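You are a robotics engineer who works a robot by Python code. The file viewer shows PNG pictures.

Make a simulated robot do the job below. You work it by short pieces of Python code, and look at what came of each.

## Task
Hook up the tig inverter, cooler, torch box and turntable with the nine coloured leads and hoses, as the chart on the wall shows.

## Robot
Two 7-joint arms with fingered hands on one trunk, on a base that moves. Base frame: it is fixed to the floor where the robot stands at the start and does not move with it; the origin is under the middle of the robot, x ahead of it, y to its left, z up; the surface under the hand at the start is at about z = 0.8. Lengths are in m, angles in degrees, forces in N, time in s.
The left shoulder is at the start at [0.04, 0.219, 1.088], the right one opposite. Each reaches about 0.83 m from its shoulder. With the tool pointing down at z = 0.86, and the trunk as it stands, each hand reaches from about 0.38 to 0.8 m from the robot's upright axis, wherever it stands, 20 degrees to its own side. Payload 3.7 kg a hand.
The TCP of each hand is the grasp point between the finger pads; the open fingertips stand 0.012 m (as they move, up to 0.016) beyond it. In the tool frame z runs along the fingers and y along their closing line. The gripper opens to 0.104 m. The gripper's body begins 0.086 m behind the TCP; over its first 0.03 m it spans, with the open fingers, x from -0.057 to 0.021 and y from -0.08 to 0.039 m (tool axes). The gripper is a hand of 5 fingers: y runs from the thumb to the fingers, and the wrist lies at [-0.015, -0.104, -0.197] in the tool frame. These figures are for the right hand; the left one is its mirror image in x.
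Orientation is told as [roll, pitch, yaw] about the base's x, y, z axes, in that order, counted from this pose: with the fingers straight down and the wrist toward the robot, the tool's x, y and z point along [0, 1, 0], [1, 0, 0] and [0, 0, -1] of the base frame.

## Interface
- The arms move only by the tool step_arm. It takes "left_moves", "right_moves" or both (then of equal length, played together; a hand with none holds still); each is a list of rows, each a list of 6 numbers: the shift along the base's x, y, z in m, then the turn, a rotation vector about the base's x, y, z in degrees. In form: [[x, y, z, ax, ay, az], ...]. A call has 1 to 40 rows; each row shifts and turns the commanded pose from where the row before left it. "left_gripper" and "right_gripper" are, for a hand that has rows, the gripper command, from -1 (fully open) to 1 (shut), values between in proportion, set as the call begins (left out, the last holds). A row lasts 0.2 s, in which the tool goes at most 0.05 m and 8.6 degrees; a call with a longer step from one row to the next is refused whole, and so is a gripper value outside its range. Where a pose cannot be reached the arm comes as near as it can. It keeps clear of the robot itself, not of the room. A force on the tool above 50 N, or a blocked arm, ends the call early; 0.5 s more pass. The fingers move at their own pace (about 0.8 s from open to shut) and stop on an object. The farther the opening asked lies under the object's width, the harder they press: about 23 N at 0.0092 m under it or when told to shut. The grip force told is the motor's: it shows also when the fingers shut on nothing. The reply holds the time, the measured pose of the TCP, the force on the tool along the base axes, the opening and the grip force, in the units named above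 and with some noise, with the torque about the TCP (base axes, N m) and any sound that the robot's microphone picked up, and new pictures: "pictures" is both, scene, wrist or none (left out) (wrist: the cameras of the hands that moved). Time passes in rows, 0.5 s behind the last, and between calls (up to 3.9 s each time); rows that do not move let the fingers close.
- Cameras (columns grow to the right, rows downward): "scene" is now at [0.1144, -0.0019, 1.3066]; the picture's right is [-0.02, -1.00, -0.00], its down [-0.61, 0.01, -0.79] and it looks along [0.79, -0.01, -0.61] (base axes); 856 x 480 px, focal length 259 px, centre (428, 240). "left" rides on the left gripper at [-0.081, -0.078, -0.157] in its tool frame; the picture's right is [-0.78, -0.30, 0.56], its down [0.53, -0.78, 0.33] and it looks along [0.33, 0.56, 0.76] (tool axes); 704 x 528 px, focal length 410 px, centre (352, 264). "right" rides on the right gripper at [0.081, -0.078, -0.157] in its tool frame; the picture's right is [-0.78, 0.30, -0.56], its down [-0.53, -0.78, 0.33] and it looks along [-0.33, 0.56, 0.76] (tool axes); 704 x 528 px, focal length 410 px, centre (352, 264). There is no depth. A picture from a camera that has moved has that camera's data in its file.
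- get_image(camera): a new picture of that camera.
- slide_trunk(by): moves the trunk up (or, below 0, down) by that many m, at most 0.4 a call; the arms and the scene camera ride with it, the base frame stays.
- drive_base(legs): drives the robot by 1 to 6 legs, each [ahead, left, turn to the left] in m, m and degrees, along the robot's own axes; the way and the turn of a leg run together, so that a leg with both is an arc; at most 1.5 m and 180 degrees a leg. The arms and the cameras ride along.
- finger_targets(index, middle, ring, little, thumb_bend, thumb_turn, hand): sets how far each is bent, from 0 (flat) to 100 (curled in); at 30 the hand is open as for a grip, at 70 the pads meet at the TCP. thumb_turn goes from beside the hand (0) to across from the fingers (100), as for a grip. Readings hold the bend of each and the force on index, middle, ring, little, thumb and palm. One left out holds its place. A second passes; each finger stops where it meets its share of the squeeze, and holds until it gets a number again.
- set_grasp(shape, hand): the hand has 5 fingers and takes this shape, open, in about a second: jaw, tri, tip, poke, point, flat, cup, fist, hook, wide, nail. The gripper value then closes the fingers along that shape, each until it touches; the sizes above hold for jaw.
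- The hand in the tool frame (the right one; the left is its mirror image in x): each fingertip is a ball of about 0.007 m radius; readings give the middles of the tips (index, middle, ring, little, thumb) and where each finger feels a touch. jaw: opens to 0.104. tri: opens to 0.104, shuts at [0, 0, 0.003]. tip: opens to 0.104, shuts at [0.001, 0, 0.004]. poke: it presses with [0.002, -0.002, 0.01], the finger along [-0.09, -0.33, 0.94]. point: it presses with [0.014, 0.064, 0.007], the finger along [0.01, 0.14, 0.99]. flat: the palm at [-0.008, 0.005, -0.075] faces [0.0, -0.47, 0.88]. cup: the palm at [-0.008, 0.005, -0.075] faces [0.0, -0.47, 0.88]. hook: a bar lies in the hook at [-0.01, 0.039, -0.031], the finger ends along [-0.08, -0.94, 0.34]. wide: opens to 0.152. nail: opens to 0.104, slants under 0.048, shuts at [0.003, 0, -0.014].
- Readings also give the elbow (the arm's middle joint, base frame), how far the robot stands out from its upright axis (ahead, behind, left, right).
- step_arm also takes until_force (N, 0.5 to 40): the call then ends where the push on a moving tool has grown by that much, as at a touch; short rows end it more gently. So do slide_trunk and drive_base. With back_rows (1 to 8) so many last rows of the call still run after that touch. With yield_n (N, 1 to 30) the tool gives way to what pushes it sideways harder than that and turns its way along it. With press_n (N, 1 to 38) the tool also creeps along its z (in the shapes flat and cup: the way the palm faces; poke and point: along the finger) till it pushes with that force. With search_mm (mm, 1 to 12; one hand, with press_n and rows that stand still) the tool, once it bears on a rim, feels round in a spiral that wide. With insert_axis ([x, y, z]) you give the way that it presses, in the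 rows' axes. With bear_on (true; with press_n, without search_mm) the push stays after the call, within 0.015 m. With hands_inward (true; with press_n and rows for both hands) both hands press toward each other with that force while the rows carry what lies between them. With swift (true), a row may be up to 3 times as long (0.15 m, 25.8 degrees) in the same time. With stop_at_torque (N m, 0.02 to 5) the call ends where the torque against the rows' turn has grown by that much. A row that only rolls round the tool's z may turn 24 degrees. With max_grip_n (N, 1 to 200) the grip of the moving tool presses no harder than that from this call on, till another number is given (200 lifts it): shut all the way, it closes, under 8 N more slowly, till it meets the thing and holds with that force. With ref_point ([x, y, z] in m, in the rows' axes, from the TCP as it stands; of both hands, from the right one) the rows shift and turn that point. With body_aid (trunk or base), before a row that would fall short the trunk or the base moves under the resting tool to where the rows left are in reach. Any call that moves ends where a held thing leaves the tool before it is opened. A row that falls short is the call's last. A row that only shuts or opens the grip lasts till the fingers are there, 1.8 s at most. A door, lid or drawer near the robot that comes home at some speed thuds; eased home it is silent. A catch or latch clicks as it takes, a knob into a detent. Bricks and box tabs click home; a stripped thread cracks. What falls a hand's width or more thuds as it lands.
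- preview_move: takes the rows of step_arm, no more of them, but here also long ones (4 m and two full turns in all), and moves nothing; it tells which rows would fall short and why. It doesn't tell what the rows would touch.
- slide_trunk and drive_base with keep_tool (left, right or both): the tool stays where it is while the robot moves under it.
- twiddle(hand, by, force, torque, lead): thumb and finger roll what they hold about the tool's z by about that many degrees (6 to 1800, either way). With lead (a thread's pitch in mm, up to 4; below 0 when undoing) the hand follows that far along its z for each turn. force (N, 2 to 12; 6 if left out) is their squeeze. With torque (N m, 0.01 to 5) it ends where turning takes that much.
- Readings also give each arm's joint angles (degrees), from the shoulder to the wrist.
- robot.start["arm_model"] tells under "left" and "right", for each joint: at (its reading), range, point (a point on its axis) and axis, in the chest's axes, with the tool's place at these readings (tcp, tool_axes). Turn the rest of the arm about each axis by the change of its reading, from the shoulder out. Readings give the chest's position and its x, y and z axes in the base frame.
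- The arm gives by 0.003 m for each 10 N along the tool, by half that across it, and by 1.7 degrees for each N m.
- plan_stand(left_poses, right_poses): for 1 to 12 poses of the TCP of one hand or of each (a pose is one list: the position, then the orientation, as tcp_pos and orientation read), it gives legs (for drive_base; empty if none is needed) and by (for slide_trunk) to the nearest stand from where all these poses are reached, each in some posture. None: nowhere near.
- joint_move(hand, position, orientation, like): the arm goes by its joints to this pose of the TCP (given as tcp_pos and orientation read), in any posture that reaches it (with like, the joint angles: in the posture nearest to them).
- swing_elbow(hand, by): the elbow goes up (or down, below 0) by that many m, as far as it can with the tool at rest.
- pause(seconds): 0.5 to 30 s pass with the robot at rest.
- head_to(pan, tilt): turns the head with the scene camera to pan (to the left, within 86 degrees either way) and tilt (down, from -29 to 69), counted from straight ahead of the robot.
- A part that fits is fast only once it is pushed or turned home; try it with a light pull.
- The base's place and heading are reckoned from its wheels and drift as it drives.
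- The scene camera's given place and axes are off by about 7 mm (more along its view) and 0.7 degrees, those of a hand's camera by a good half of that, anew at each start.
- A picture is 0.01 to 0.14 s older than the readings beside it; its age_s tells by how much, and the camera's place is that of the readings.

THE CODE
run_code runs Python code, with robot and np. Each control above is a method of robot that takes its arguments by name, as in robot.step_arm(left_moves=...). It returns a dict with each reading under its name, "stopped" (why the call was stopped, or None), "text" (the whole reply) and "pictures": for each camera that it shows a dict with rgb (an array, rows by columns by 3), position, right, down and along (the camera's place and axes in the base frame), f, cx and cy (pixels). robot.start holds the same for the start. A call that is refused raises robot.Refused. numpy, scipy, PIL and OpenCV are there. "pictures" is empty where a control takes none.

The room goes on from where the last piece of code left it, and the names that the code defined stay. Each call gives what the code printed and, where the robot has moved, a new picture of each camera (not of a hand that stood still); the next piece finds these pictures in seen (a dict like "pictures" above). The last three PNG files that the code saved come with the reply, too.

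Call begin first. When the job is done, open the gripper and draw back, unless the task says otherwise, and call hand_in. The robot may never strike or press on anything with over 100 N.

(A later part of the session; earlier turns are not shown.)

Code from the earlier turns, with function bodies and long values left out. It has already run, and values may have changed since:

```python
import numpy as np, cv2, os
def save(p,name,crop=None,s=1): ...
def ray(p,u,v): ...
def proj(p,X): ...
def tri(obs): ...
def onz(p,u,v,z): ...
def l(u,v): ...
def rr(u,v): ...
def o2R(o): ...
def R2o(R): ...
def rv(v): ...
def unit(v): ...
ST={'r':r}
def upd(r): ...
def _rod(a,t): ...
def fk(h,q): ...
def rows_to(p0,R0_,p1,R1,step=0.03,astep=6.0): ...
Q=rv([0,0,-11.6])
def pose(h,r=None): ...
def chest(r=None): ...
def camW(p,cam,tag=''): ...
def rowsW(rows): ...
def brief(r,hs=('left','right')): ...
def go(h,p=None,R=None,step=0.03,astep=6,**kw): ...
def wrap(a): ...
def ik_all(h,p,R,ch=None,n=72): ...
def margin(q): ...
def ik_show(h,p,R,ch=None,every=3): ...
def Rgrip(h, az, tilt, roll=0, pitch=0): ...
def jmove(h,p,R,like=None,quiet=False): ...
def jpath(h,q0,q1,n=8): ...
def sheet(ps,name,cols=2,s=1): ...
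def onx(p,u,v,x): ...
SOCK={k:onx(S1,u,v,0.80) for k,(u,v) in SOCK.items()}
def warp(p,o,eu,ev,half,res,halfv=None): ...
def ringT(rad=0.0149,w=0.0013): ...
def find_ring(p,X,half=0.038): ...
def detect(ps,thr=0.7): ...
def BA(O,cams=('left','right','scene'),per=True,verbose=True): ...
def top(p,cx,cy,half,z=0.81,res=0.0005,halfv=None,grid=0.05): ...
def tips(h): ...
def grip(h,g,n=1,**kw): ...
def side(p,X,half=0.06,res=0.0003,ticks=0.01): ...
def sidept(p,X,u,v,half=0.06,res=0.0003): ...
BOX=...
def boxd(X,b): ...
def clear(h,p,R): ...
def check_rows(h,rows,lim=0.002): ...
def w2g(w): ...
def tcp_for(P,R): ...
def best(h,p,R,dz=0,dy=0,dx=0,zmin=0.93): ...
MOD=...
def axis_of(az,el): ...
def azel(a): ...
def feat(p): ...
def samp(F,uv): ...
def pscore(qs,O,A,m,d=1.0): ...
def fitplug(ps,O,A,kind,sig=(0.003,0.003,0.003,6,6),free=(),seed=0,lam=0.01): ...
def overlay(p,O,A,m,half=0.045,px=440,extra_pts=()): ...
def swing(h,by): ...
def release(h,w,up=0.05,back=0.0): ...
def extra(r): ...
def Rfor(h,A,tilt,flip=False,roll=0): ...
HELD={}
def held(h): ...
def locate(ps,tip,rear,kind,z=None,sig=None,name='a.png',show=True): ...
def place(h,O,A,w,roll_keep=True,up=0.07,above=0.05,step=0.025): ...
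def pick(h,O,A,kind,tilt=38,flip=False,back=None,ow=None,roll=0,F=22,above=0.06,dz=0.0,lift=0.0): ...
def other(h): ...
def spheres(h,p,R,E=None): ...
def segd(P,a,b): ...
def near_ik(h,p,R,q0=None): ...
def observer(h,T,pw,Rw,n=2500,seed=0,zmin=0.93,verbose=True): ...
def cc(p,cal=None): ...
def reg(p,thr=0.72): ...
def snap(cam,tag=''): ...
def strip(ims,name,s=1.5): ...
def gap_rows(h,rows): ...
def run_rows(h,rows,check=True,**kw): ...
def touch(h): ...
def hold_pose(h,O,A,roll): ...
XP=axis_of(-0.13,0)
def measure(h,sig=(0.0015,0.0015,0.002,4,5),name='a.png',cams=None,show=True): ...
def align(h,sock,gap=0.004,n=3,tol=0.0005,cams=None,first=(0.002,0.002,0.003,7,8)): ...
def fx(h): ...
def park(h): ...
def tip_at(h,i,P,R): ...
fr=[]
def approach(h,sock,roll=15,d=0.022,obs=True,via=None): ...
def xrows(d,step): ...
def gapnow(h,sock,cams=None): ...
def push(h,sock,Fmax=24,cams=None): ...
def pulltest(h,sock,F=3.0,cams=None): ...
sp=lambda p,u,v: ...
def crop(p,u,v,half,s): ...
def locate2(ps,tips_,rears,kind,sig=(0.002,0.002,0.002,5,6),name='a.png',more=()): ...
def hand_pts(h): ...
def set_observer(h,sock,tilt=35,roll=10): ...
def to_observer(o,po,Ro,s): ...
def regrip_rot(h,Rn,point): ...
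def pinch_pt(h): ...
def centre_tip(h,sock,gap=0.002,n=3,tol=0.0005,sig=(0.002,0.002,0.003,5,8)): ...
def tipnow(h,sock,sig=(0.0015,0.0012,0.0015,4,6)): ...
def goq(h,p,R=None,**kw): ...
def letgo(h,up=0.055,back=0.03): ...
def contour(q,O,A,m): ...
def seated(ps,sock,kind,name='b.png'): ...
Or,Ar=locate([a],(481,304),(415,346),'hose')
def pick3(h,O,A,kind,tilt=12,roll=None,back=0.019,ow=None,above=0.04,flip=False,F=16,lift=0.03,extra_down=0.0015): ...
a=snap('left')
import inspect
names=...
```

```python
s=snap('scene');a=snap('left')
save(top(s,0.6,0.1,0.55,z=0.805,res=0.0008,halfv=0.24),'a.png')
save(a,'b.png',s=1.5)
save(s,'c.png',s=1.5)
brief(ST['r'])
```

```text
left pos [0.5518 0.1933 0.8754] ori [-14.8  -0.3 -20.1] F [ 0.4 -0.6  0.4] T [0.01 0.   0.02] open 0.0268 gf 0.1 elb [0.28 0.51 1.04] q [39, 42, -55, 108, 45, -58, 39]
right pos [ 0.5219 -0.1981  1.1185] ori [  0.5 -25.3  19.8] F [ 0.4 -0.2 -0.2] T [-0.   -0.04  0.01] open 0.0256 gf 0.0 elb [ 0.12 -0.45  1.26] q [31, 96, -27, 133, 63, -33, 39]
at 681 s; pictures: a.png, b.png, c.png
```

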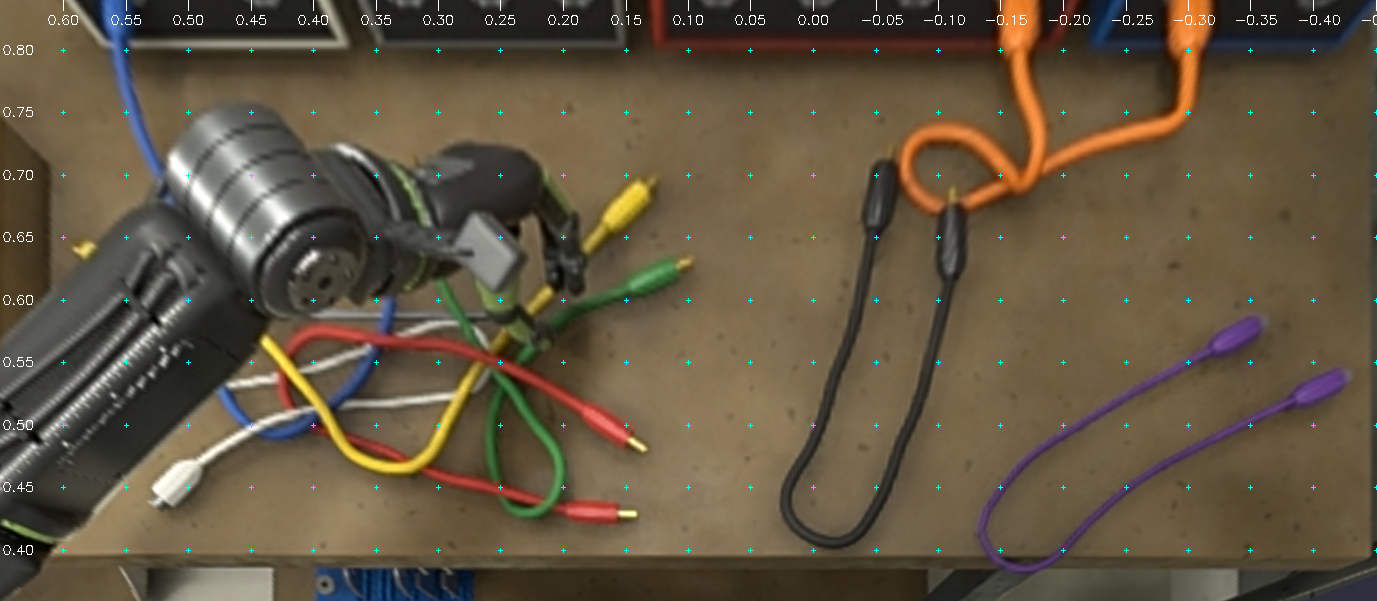

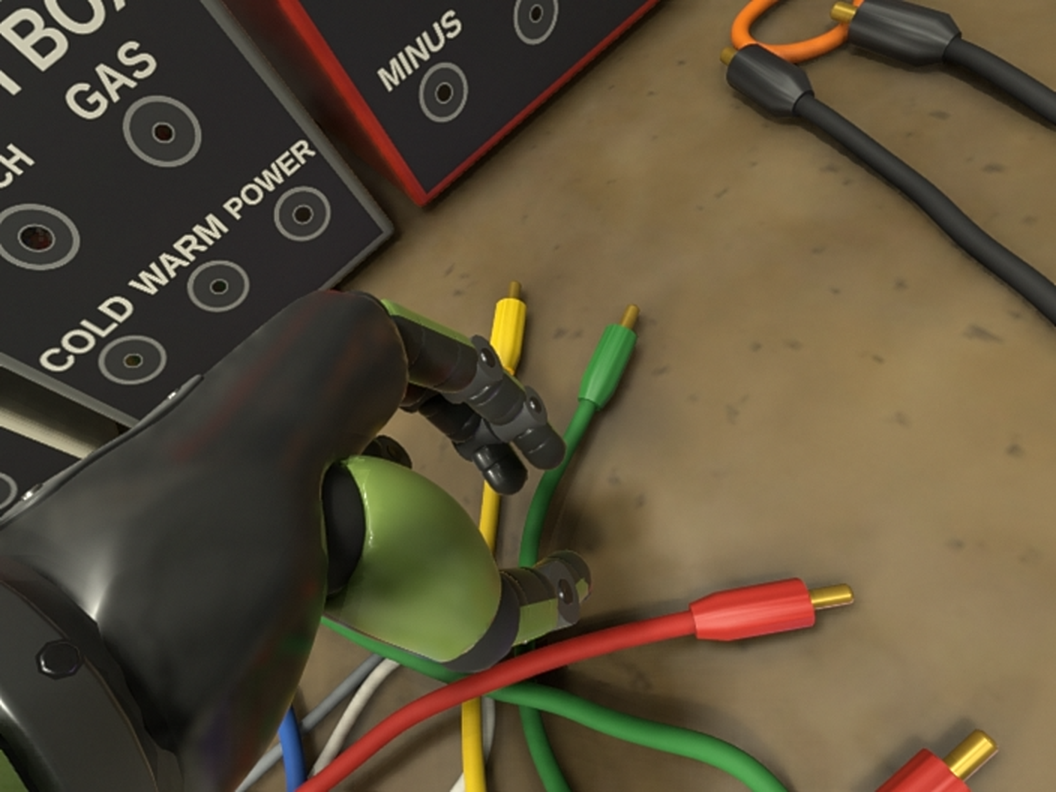

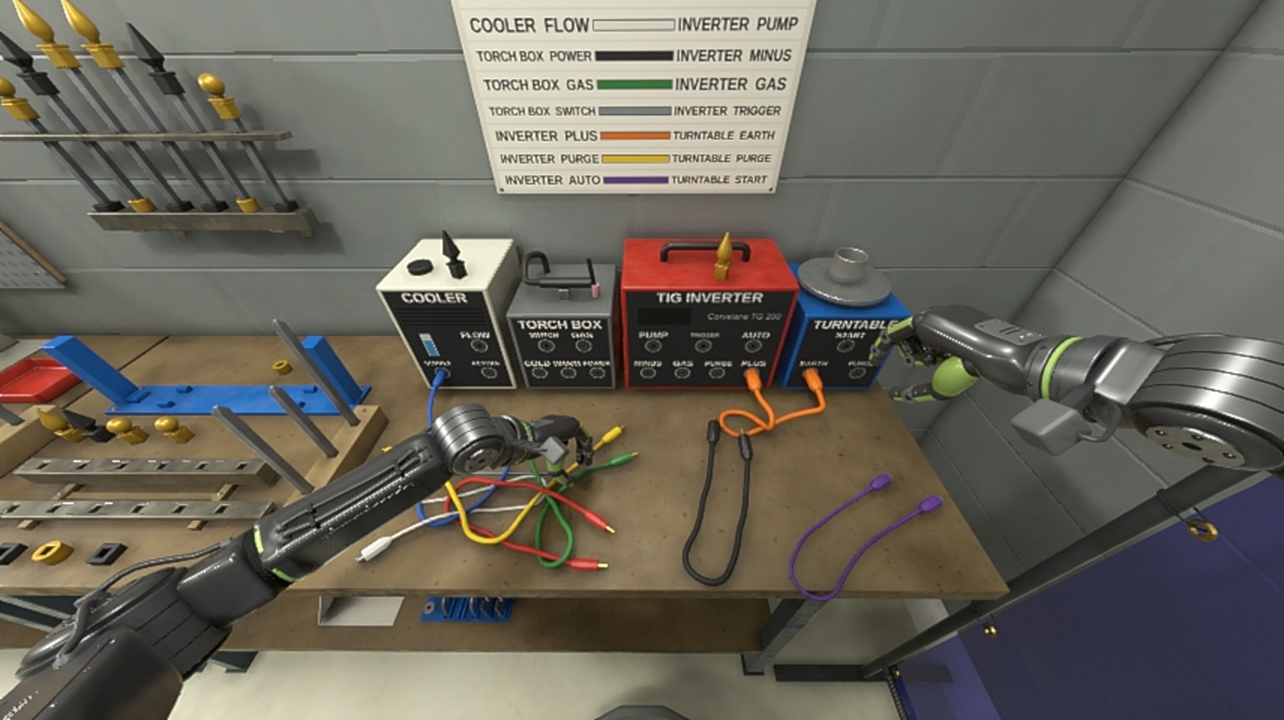

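```python
Or,Ar=locate([a],(568,397),(463,412),'hose')
try:
    pick3('left',Or,Ar,'hose',tilt=20,F=14,lift=0)
except Exception as e: print('ERR',e)
O,A,s=measure('left',cams=('left','scene'),name='b.png');print(O,azel(A),s,HELD['left']['O'],HELD['left']['A'])
```

```text
plug [0.4872 0.1463 0.808 ] [-121.3   -0.1] score 0.73
   roll -10 down [0.8 0.7 4.8] touched True
   shut [1.3 0.9 4.8] F [0.6 0.2 1.9]
   t=687 open 10.2 I(5N)[-8, 9, 6] M(5N)[8, 8, 3] T(10N)[0, -7, 4]
   t=689 open 10.2 I(4N)[-8, 8, 6] M(5N)[8, 9, 2] T(10N)[0, -7, 4]
[0.4886 0.145  0.8157] (np.float64(-123.32222726696857), np.float64(-4.669283653800009)) 0.659 [-0.0182  0.0001  0.0145] [-0.9114 -0.0461  0.4088]
at 689 s; pictures: scene, left, a.png, b.png
```

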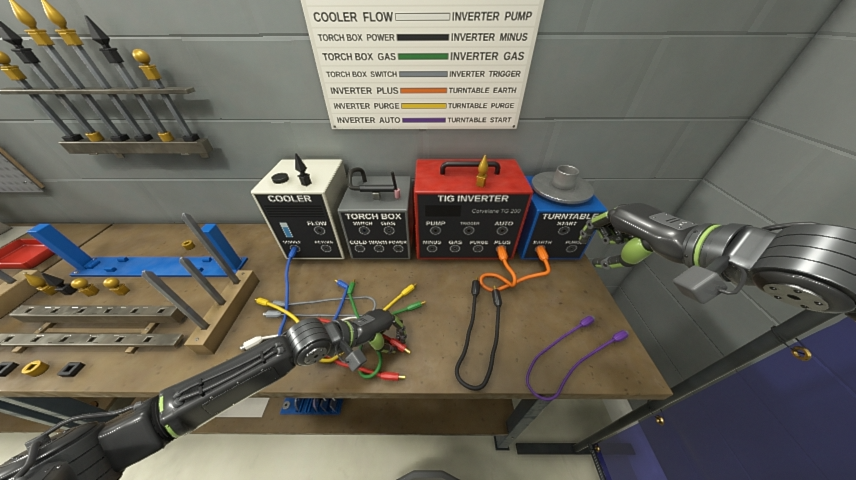

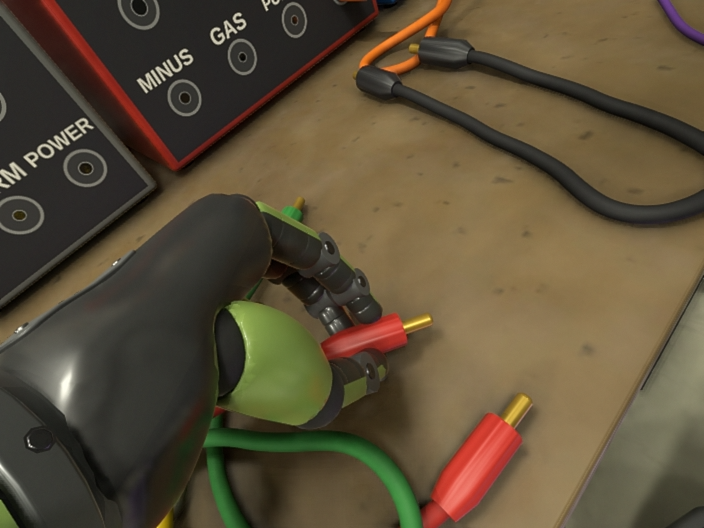

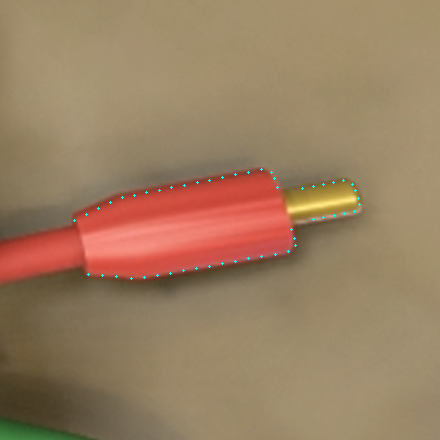

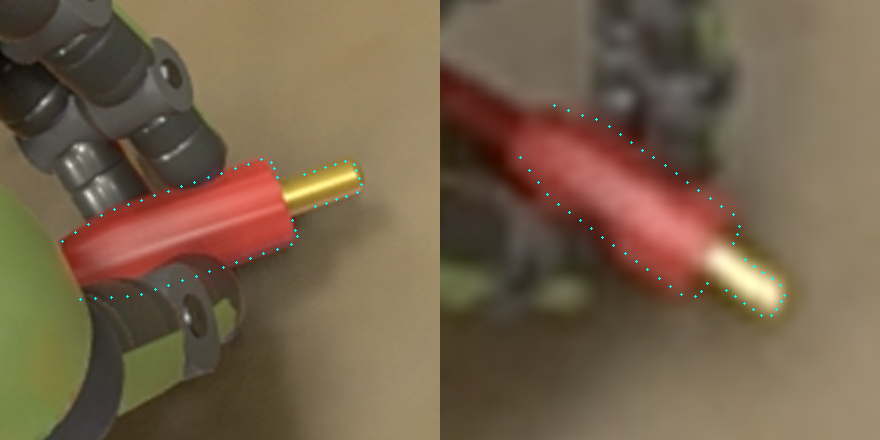

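```python
def carry(h,wps,roll=0,el=0,step=0.02,astep=5,minw=0.006):
    for w in wps:
        P,az=w[:3],w[3]
        p,R=hold_pose(h,P,axis_of(az,w[4] if len(w)>4 else el),roll)
        r=go(h,p,R,step=step,astep=astep,quiet=True);print('  at',np.round(P,3),az,'F',np.round(Q.T@r[h+'_ft_force'],1),end='');touch(h)
        if r[h+'_opening']<minw: raise RuntimeError('grip is going')
carry('left',[(0.50,0.15,0.86,-115),(0.57,0.18,0.92,-75),(0.65,0.27,0.93,-30),(0.70,0.38,0.90,0)],roll=0)
s=snap('scene');save(top(s,0.6,0.25,0.4,z=0.805,res=0.0007,halfv=0.24),'a.png')
```

```text
at [0.5  0.15 0.86] -115 F [ 0.6  0.3 -0.1]   t=690 open 10.2 I(4N)[-8, 8, 6] M(6N)[8, 7, 3] T(10N)[0, -7, 4]
  at [0.57 0.18 0.92] -75 F [-0.3  0.4 -1.3]   t=693 open 10.9 I(5N)[-7, 8, 6] M(5N)[8, 8, 3] T(9N)[0, -7, 4]
  at [0.65 0.27 0.93] -30 F [-0.2 -0.   0. ]   t=695 open 10.0 I(4N)[-7, 8, 6] M(5N)[8, 7, 3] T(9N)[0, -7, 4]
  at [0.7  0.38 0.9 ] 0 F [ 0.3 -1.6 -0.2]   t=697 open 10.0 I(4N)[-7, 8, 6] M(6N)[8, 8, 3] T(10N)[0, -7, 5]
at 697 s; pictures: scene, left, a.png
```

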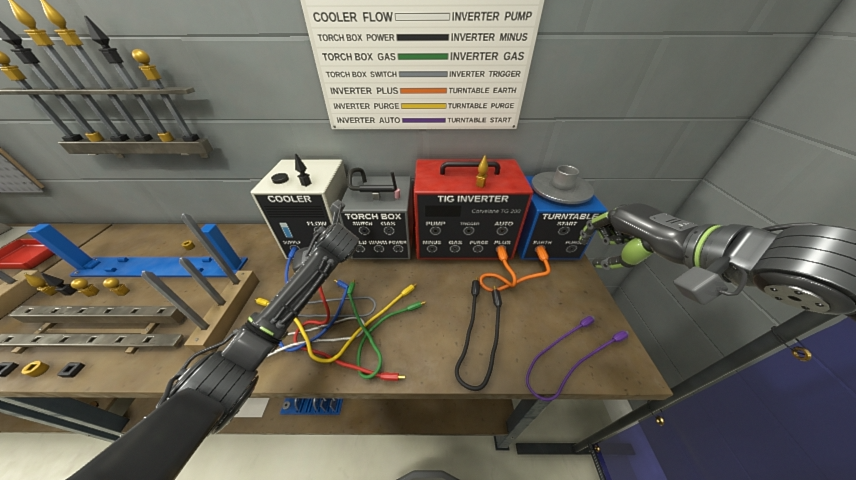

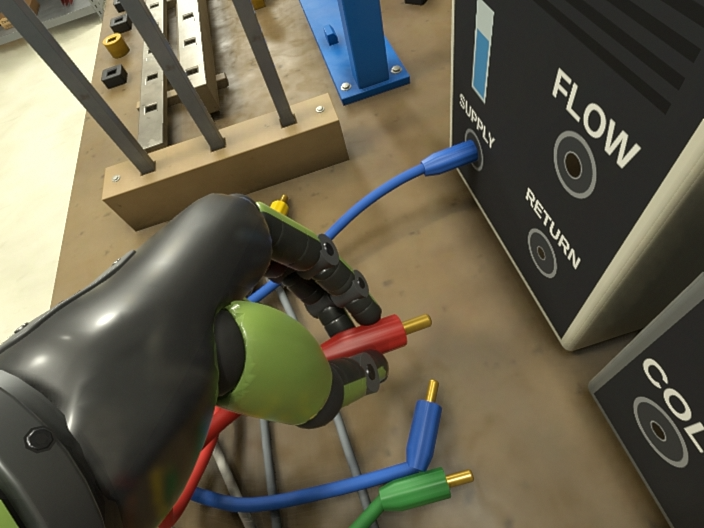

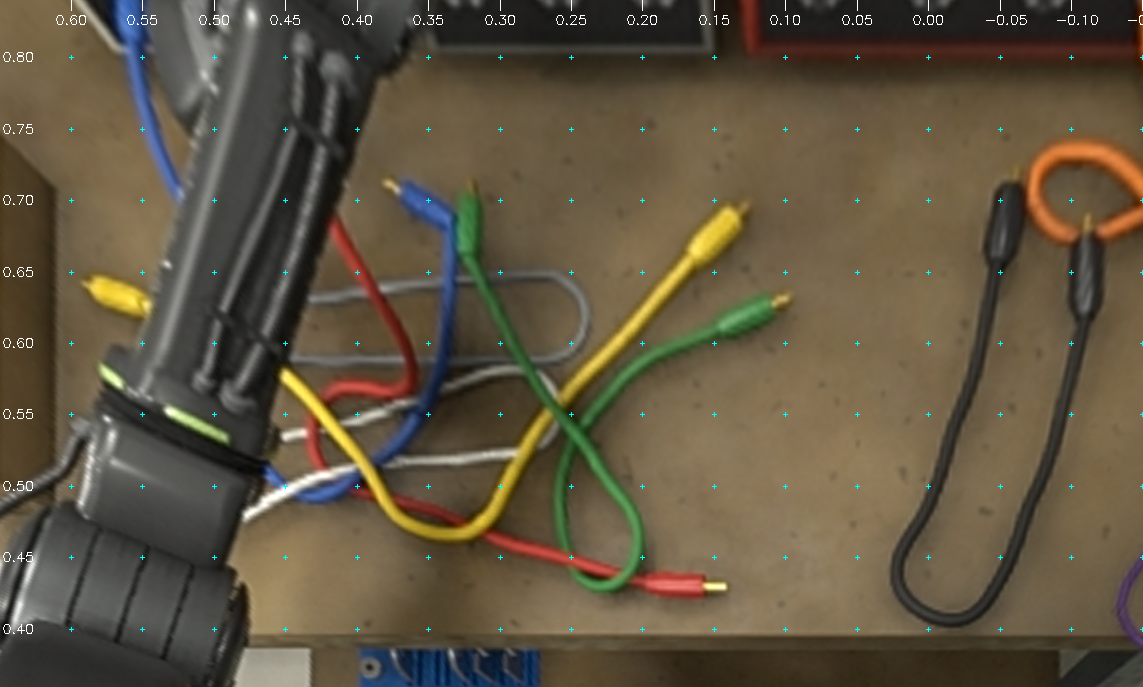

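```python
for el in (0,2,4,6):
    print(el,clear('left',*hold_pose('left',SOCK['RETURN'],axis_of(0,el),10))[:3])
p,R=hold_pose('left',SOCK['RETURN']-0.036*XP,XP,10);print(clear('left',p,R)[:2])
approach('left','RETURN',roll=10,d=0.024)
O,A=tipnow('left','RETURN',sig=(0.002,0.002,0.003,7,8));print(HELD['left']['O'],HELD['left']['A'])
```

```text
0 [(np.float64(-0.0154), 'cam', 'cooler'), (np.float64(0.0189), 'cam', 'torch'), (np.float64(0.0199), 'thenar', 'cooler')]
2 [(np.float64(-0.0083), 'cam', 'cooler'), (np.float64(0.0219), 'thenar', 'cooler'), (np.float64(0.0232), 'index', 'cooler')]
4 [(np.float64(-0.0011), 'cam', 'cooler'), (np.float64(0.024), 'thenar', 'cooler'), (np.float64(0.0241), 'index', 'cooler')]
6 [(np.float64(0.006), 'cam', 'cooler'), (np.float64(0.025), 'index', 'cooler'), (np.float64(0.0259), 'thenar', 'cooler')]
[(np.float64(0.0207), 'cam', 'cooler'), (np.float64(0.0537), 'cam', 'torchbox')]
   clearance when home [(np.float64(-0.0153), 'cam', 'cooler'), (np.float64(0.019), 'cam', 'torch')]
left pos [0.739  0.4167 0.8662] ori [-23.7  10.   92.4] F [ 0.8 -0.1  0.4] T [ 0.    0.   -0.02] open 0.0088 gf 9.7 elb [0.36 0.4  1.04] q [49, 18, -29, 57, 1, -85, 114]
   t=698 open 8.8 I(6N)[-7, 9, 6] M(7N)[9, 8, 3] T(13N)[1, -8, 4]
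observer [0.7109 0.1621 0.9452] [-30. -48.  82.] dist 0.43 angle 63 gap 0.11 margin 33
right pos [0.7128 0.1603 0.9441] ori [-30.  -48.1  81.7] F [-0.4  0.6 -1.1] T [-0.02  0.02  0.02] open 0.0256 gf 0.0 elb [ 0.4  -0.21  1.11] q [68, 19, -99, 63, 54, 25, 3]
   sock-tip mm [23.4 -3.7  5.5] [ 1.1 -9.8] 0.533
[-0.0161  0.0025  0.0171] [-0.8322  0.008   0.5544]
at 703 s; pictures: scene, right, left, a.png
```

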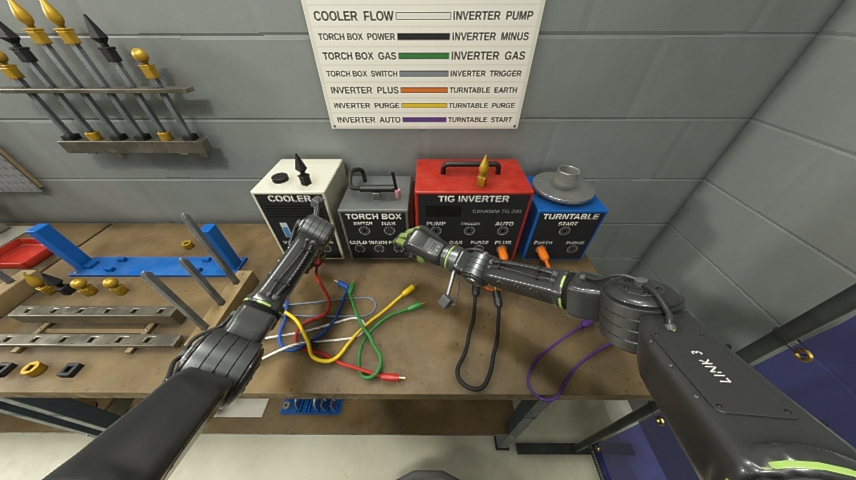

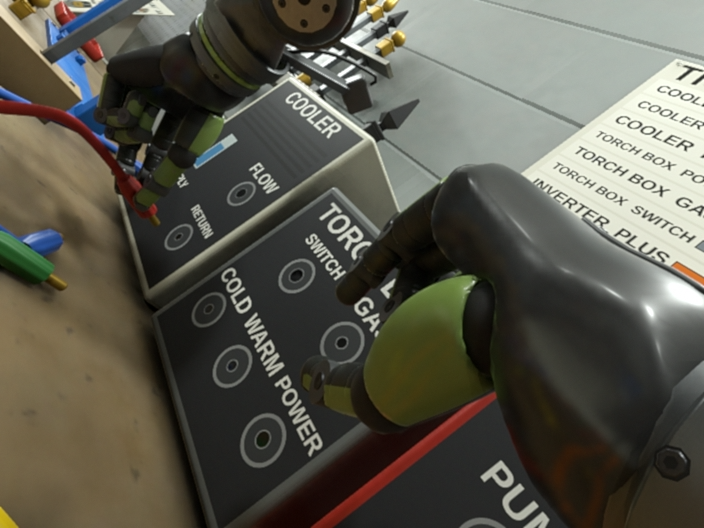

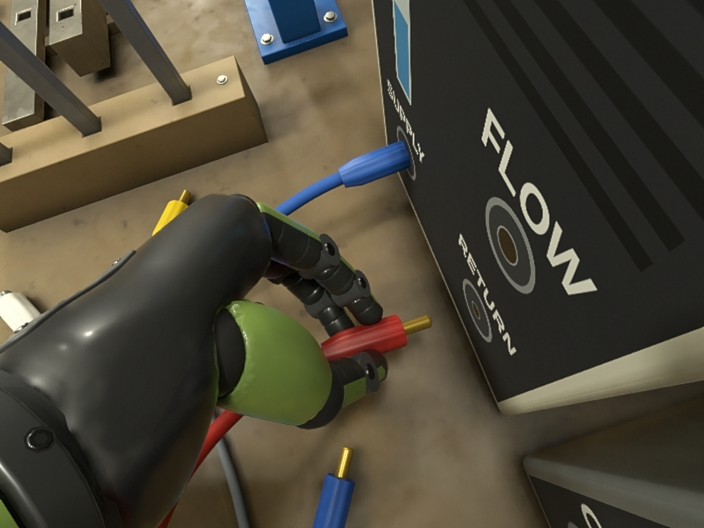

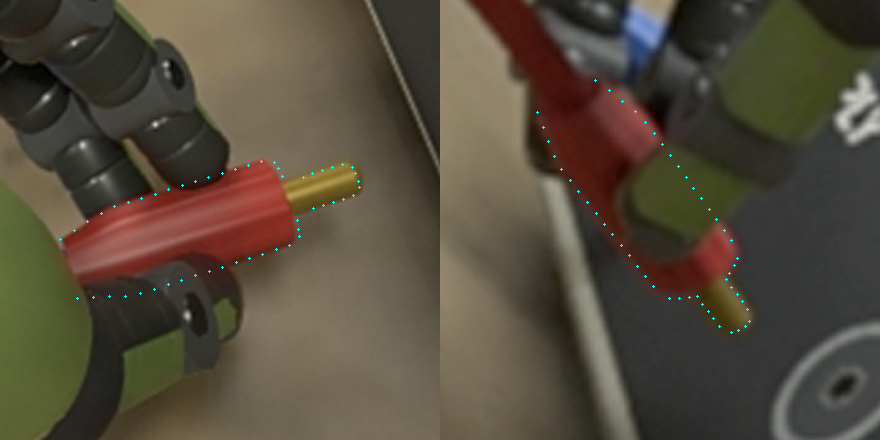

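```python
def push2(h,sock,Fmax=24,cams=None,Fg=22,over=0.012):
    Lp=MOD[HELD[h]['kind']]['Lp'];g0=(SOCK[sock]-held(h)[0])[0];snapd=False
    r=run_rows(h,xrows(g0-Lp*0.5,0.002),until_force=6,quiet=True,check=False);snapd|='snap' in r['text'];touch(h)
    g=gapnow(h,sock,cams)
    if g>Lp-0.002: print('NOT ENTERED');return False
    tot=0
    while not snapd and tot<g+over:
        d=0.0045 if tot==0 and g>0.006 else 0.003
        r=run_rows(h,xrows(d,0.0015),quiet=True,check=False,g=1.0,max_grip_n=Fg);tot+=d;snapd|='snap' in r['text']
        F=Q.T@r[h+'_ft_force'];print('   +%.1f F'%(tot*1000),F.round(1),end='');touch(h)
        if -F[0]>Fmax or r[h+'_opening']<0.003: break
    g=gapnow(h,sock,cams);print('   snap',snapd);return snapd
align('left','RETURN',gap=0.003,first=(0.0015,0.0015,0.002,4,5));touch('left')
print(clear('left',*hold_pose('left',SOCK['RETURN'],XP,10))[:2])
```

```text
tip err mm [20.4 -3.8  5.6] az,el [ 1.2 -9.9] score 0.543
   tip err mm [-0.1  0.1 -1.2] az,el [-0.1  0.5] score 0.554
   tip err mm [-0.7  0.4 -0.1] az,el [-0.1  0.2] score 0.561
   t=706 open 9.7 I(4N)[-8, 8, 6] M(5N)[8, 8, 3] T(9N)[0, -7, 4]
[(np.float64(0.0214), 'cam', 'cooler'), (np.float64(0.026), 'index', 'cooler')]
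at 706 s; pictures: scene, left, a.png
```

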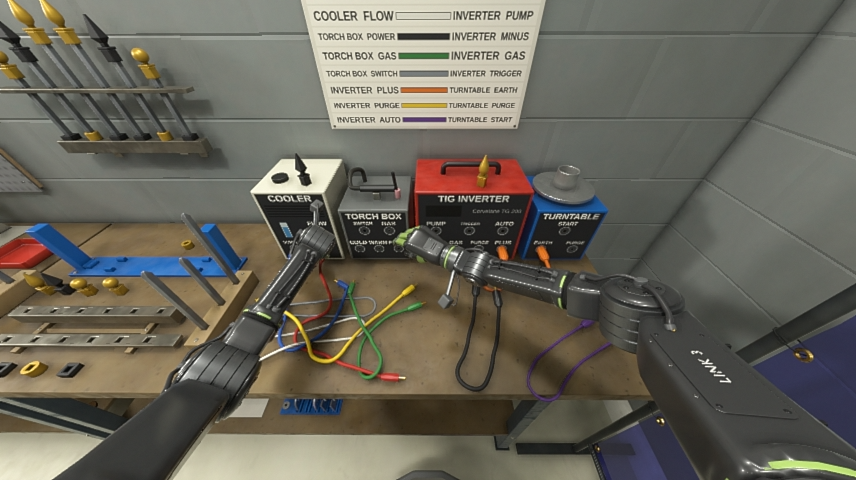

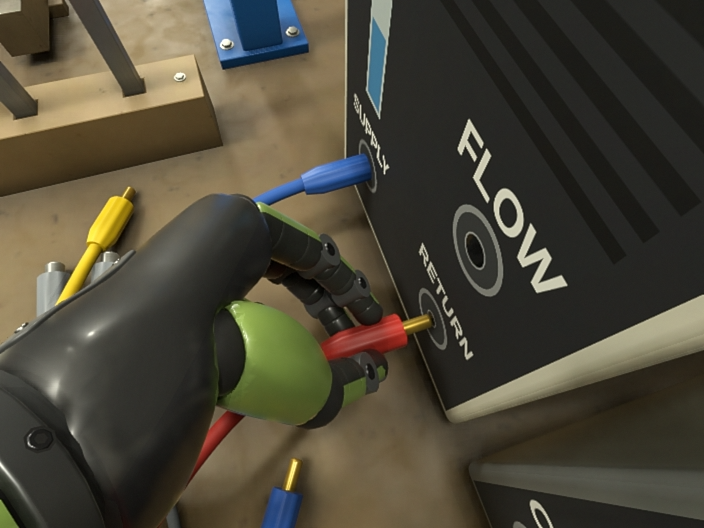

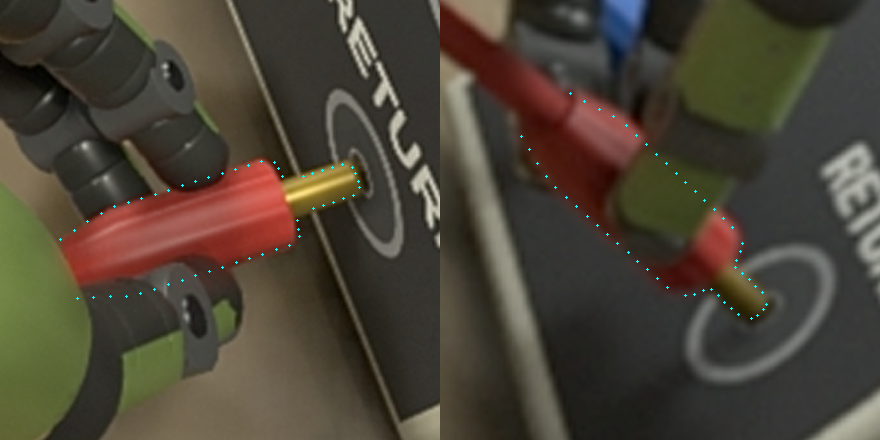

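```python
ok=push2('left','RETURN')
```

```text
t=707 open 9.8 I(7N)[-7, 9, 6] M(6N)[8, 8, 4] T(12N)[1, -7, 4]
   face gap mm [10.9  1.1 -1.9] [0.6 3. ] score 0.484
   +4.5 F [-4.3  0.9  1.2]   t=708 open 8.6 I(10N)[-8, 7, 5] M(11N)[8, 8, 3] T(21N)[0, -7, 3]
   +7.5 F [-8.9  0.4  1. ]   t=709 open 8.6 I(10N)[-8, 7, 4] M(12N)[7, 8, 3] T(21N)[1, -7, 4]
   +10.5 F [-11.2   1.    2.4]   t=709 open 8.6 I(10N)[-8, 6, 5] M(12N)[8, 8, 3] T(22N)[1, -7, 4]
  >> heard: snap
   +13.5 F [-10.4  -0.3   2.7]   t=710 open 8.6 I(10N)[-8, 7, 5] M(11N)[10, 8, 2] T(21N)[1, -8, 4]
   face gap mm [ 0.3  0.1 -2.1] [-0.1  4.8] score 0.38
   snap True
at 710 s; pictures: scene, left, a.png
```

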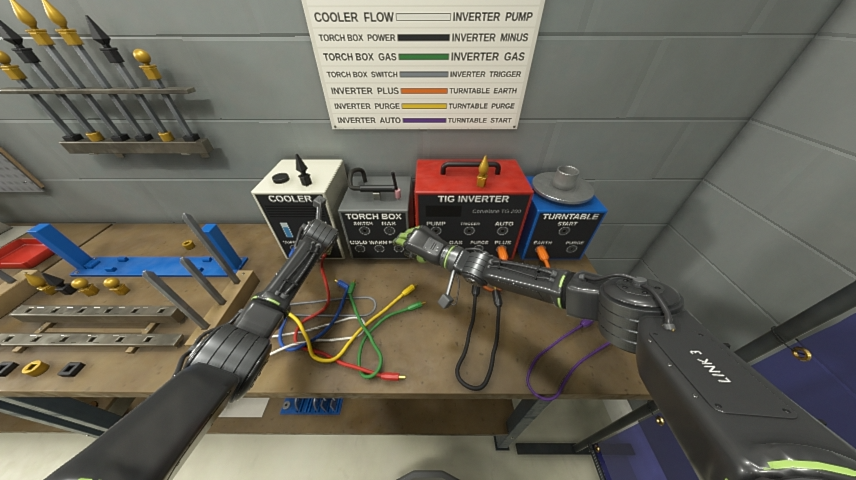

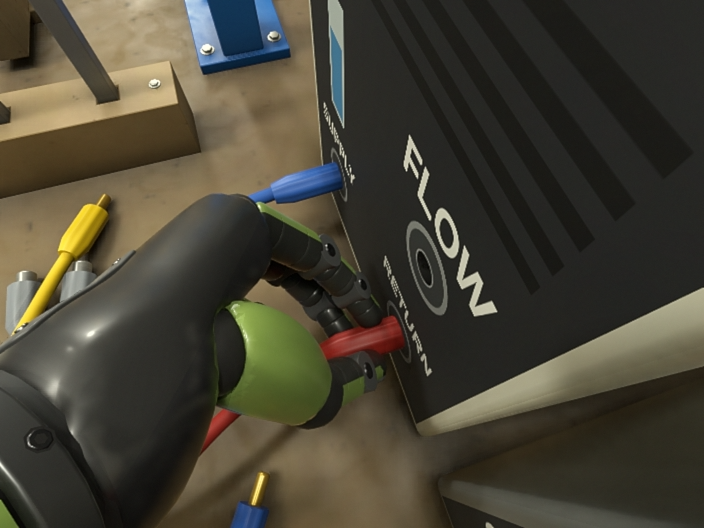

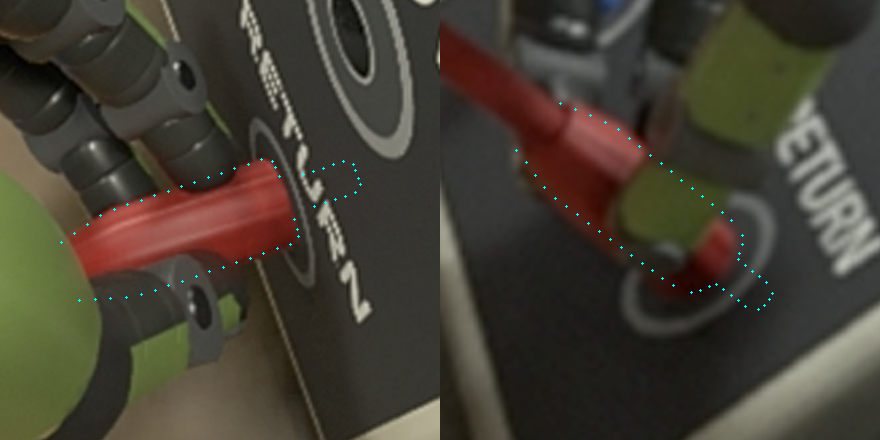

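```python
pulltest('left','RETURN',F=2.5)
letgo('left')
seated([snap('left'),snap('right')],'RETURN','hose')
go('right',(0.62,0.0,1.05),pose('right')[1],quiet=True);park('right')
go('left',(0.62,0.45,1.08),Rgrip('left',-30,30),quiet=True)
s=snap('scene');save(top(s,0.6,0.25,0.4,z=0.805,res=0.0007,halfv=0.24),'a.png')
```

```text
pull [2.6 1.4 0.6]
   face gap mm [ 1.1 -0.  -2.4] [1.2 4.5] score 0.39
   RETURN seated: gap mm [ 0.4 -0.3 -0.1] [0.9 0.2] 0.687
at 724 s; pictures: scene, right, left, b.png, a.png
```

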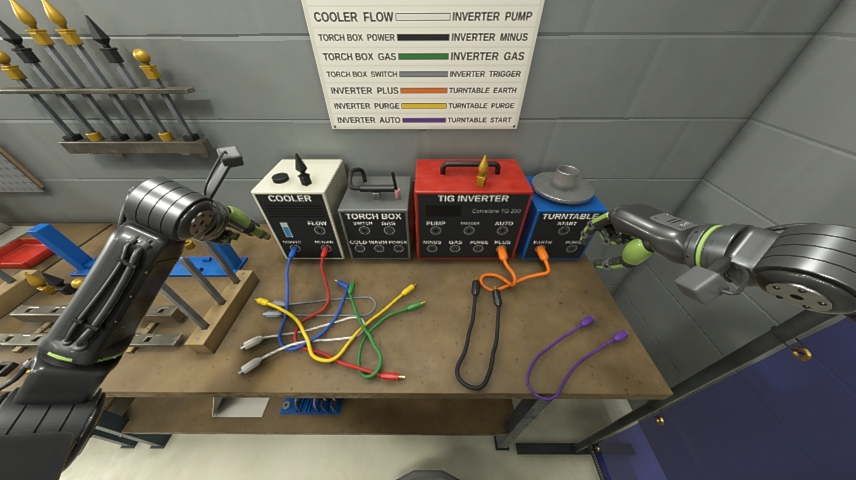

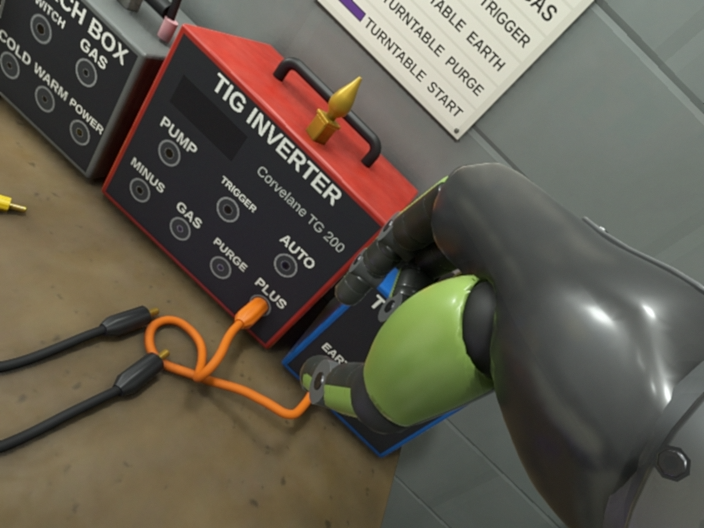

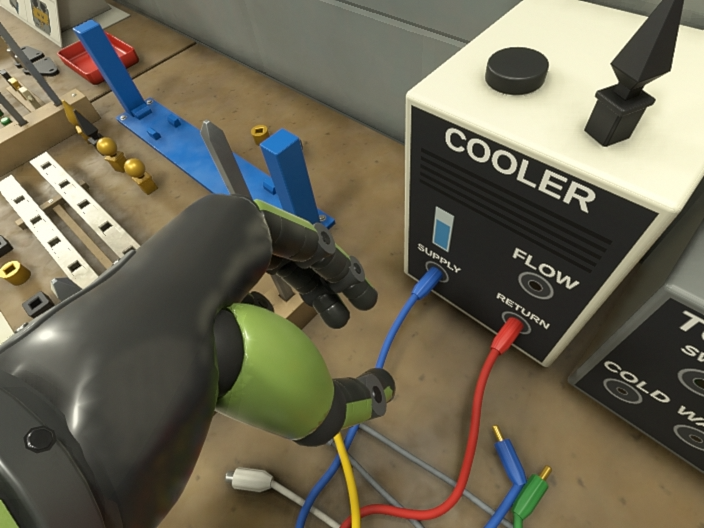

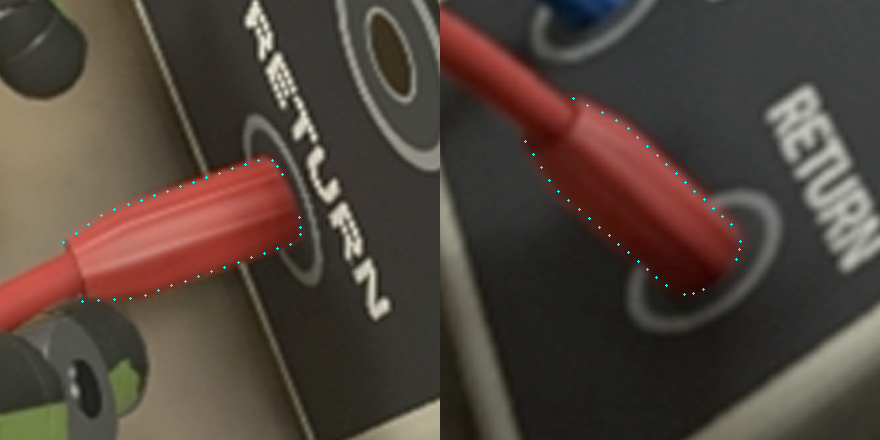

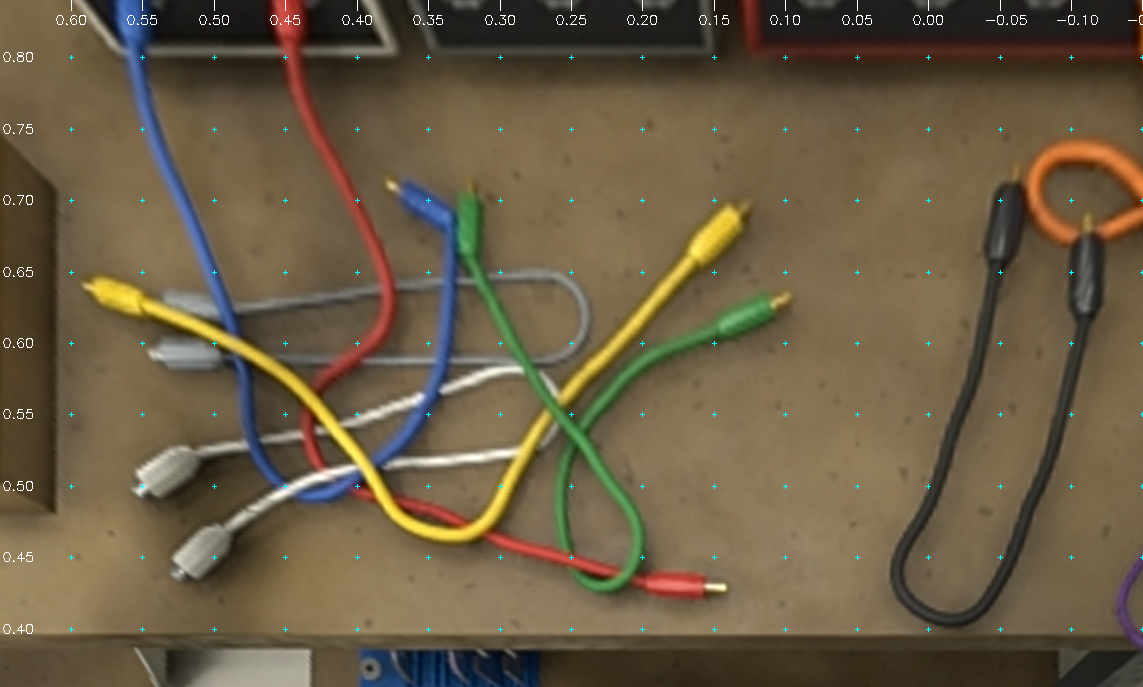

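```python
park('left')
upd(robot.set_grasp(shape='tri',hand='right'))
go('right',(0.62,-0.07,0.90),Rgrip('right',10,25),g=w2g(0.034))
a=snap('right');save(a,'a.png',s=1.5)
save(top(a,0.66,-0.02,0.16,z=0.812,res=0.0004,halfv=0.12),'b.png')
for nm,h,P,az,t,ro in [('k1 left','left',(0.68,-0.04,0.812),-10,30,0),('k1 left','left',(0.68,-0.04,0.812),-10,30,-10),('lay R','right',(0.69,0.22,0.812),0,25,0),('lay R','right',(0.69,0.22,0.812),15,25,0),('lay R','right',(0.66,0.2,0.812),0,25,10),('pick L','left',(0.69,0.22,0.812),0,30,5),('pick L','left',(0.69,0.22,0.812),-15,30,5),
    ('POWER L','left',SOCK['POWER']-0.022*XP,0,30,-10),('POWER L','left',SOCK['POWER']-0.022*XP,0,30,-20),('MINUS R','right',SOCK['MINUS']-0.022*XP,0,32,15),('MINUS R','right',SOCK['MINUS']-0.022*XP,0,32,25),('POWER R','right',SOCK['POWER']-0.022*XP,0,30,35)]:
    R=Rgrip(h,az,t,roll=ro);m,q,E=near_ik(h,tcp_for(P,R),R);print(nm,az,t,ro,'margin',round(m),None if q is None else q.round())
```

```text
right pos [ 0.6206 -0.0699  0.9008] ori [ 24.9  -0.2 -79.6] F [-0.6 -0.2 -0.2] T [ 0.03  0.01 -0.02] open 0.0329 gf 0.2 elb [ 0.32 -0.21  0.99] q [40, 16, -50, 96, -5, -113, 124]
k1 left -10 30 0 margin -99 None
k1 left -10 30 -10 margin -99 None
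lay R 0 25 0 margin -99 None
lay R 15 25 0 margin -99 None
lay R 0 25 10 margin -99 None
pick L 0 30 5 margin 20 [ 46.  -1. -56.  53. -13. -95. 141.]
pick L -15 30 5 margin 27 [ 37.   4. -48.  67. -21. -87. 126.]
POWER L 0 30 -10 margin 14 [ 71.  -9. -89.  22.  39. -73. 146.]
POWER L 0 30 -20 margin 23 [ 70.   0. -82.  35.  40. -72. 148.]
MINUS R 0 32 15 margin -99 None
MINUS R 0 32 25 margin 9 [ 72. -14. -86.  17.  47. -64. 150.]
POWER R 0 30 35 margin -99 None
at 733 s; pictures: scene, right, left, a.png, b.png
```

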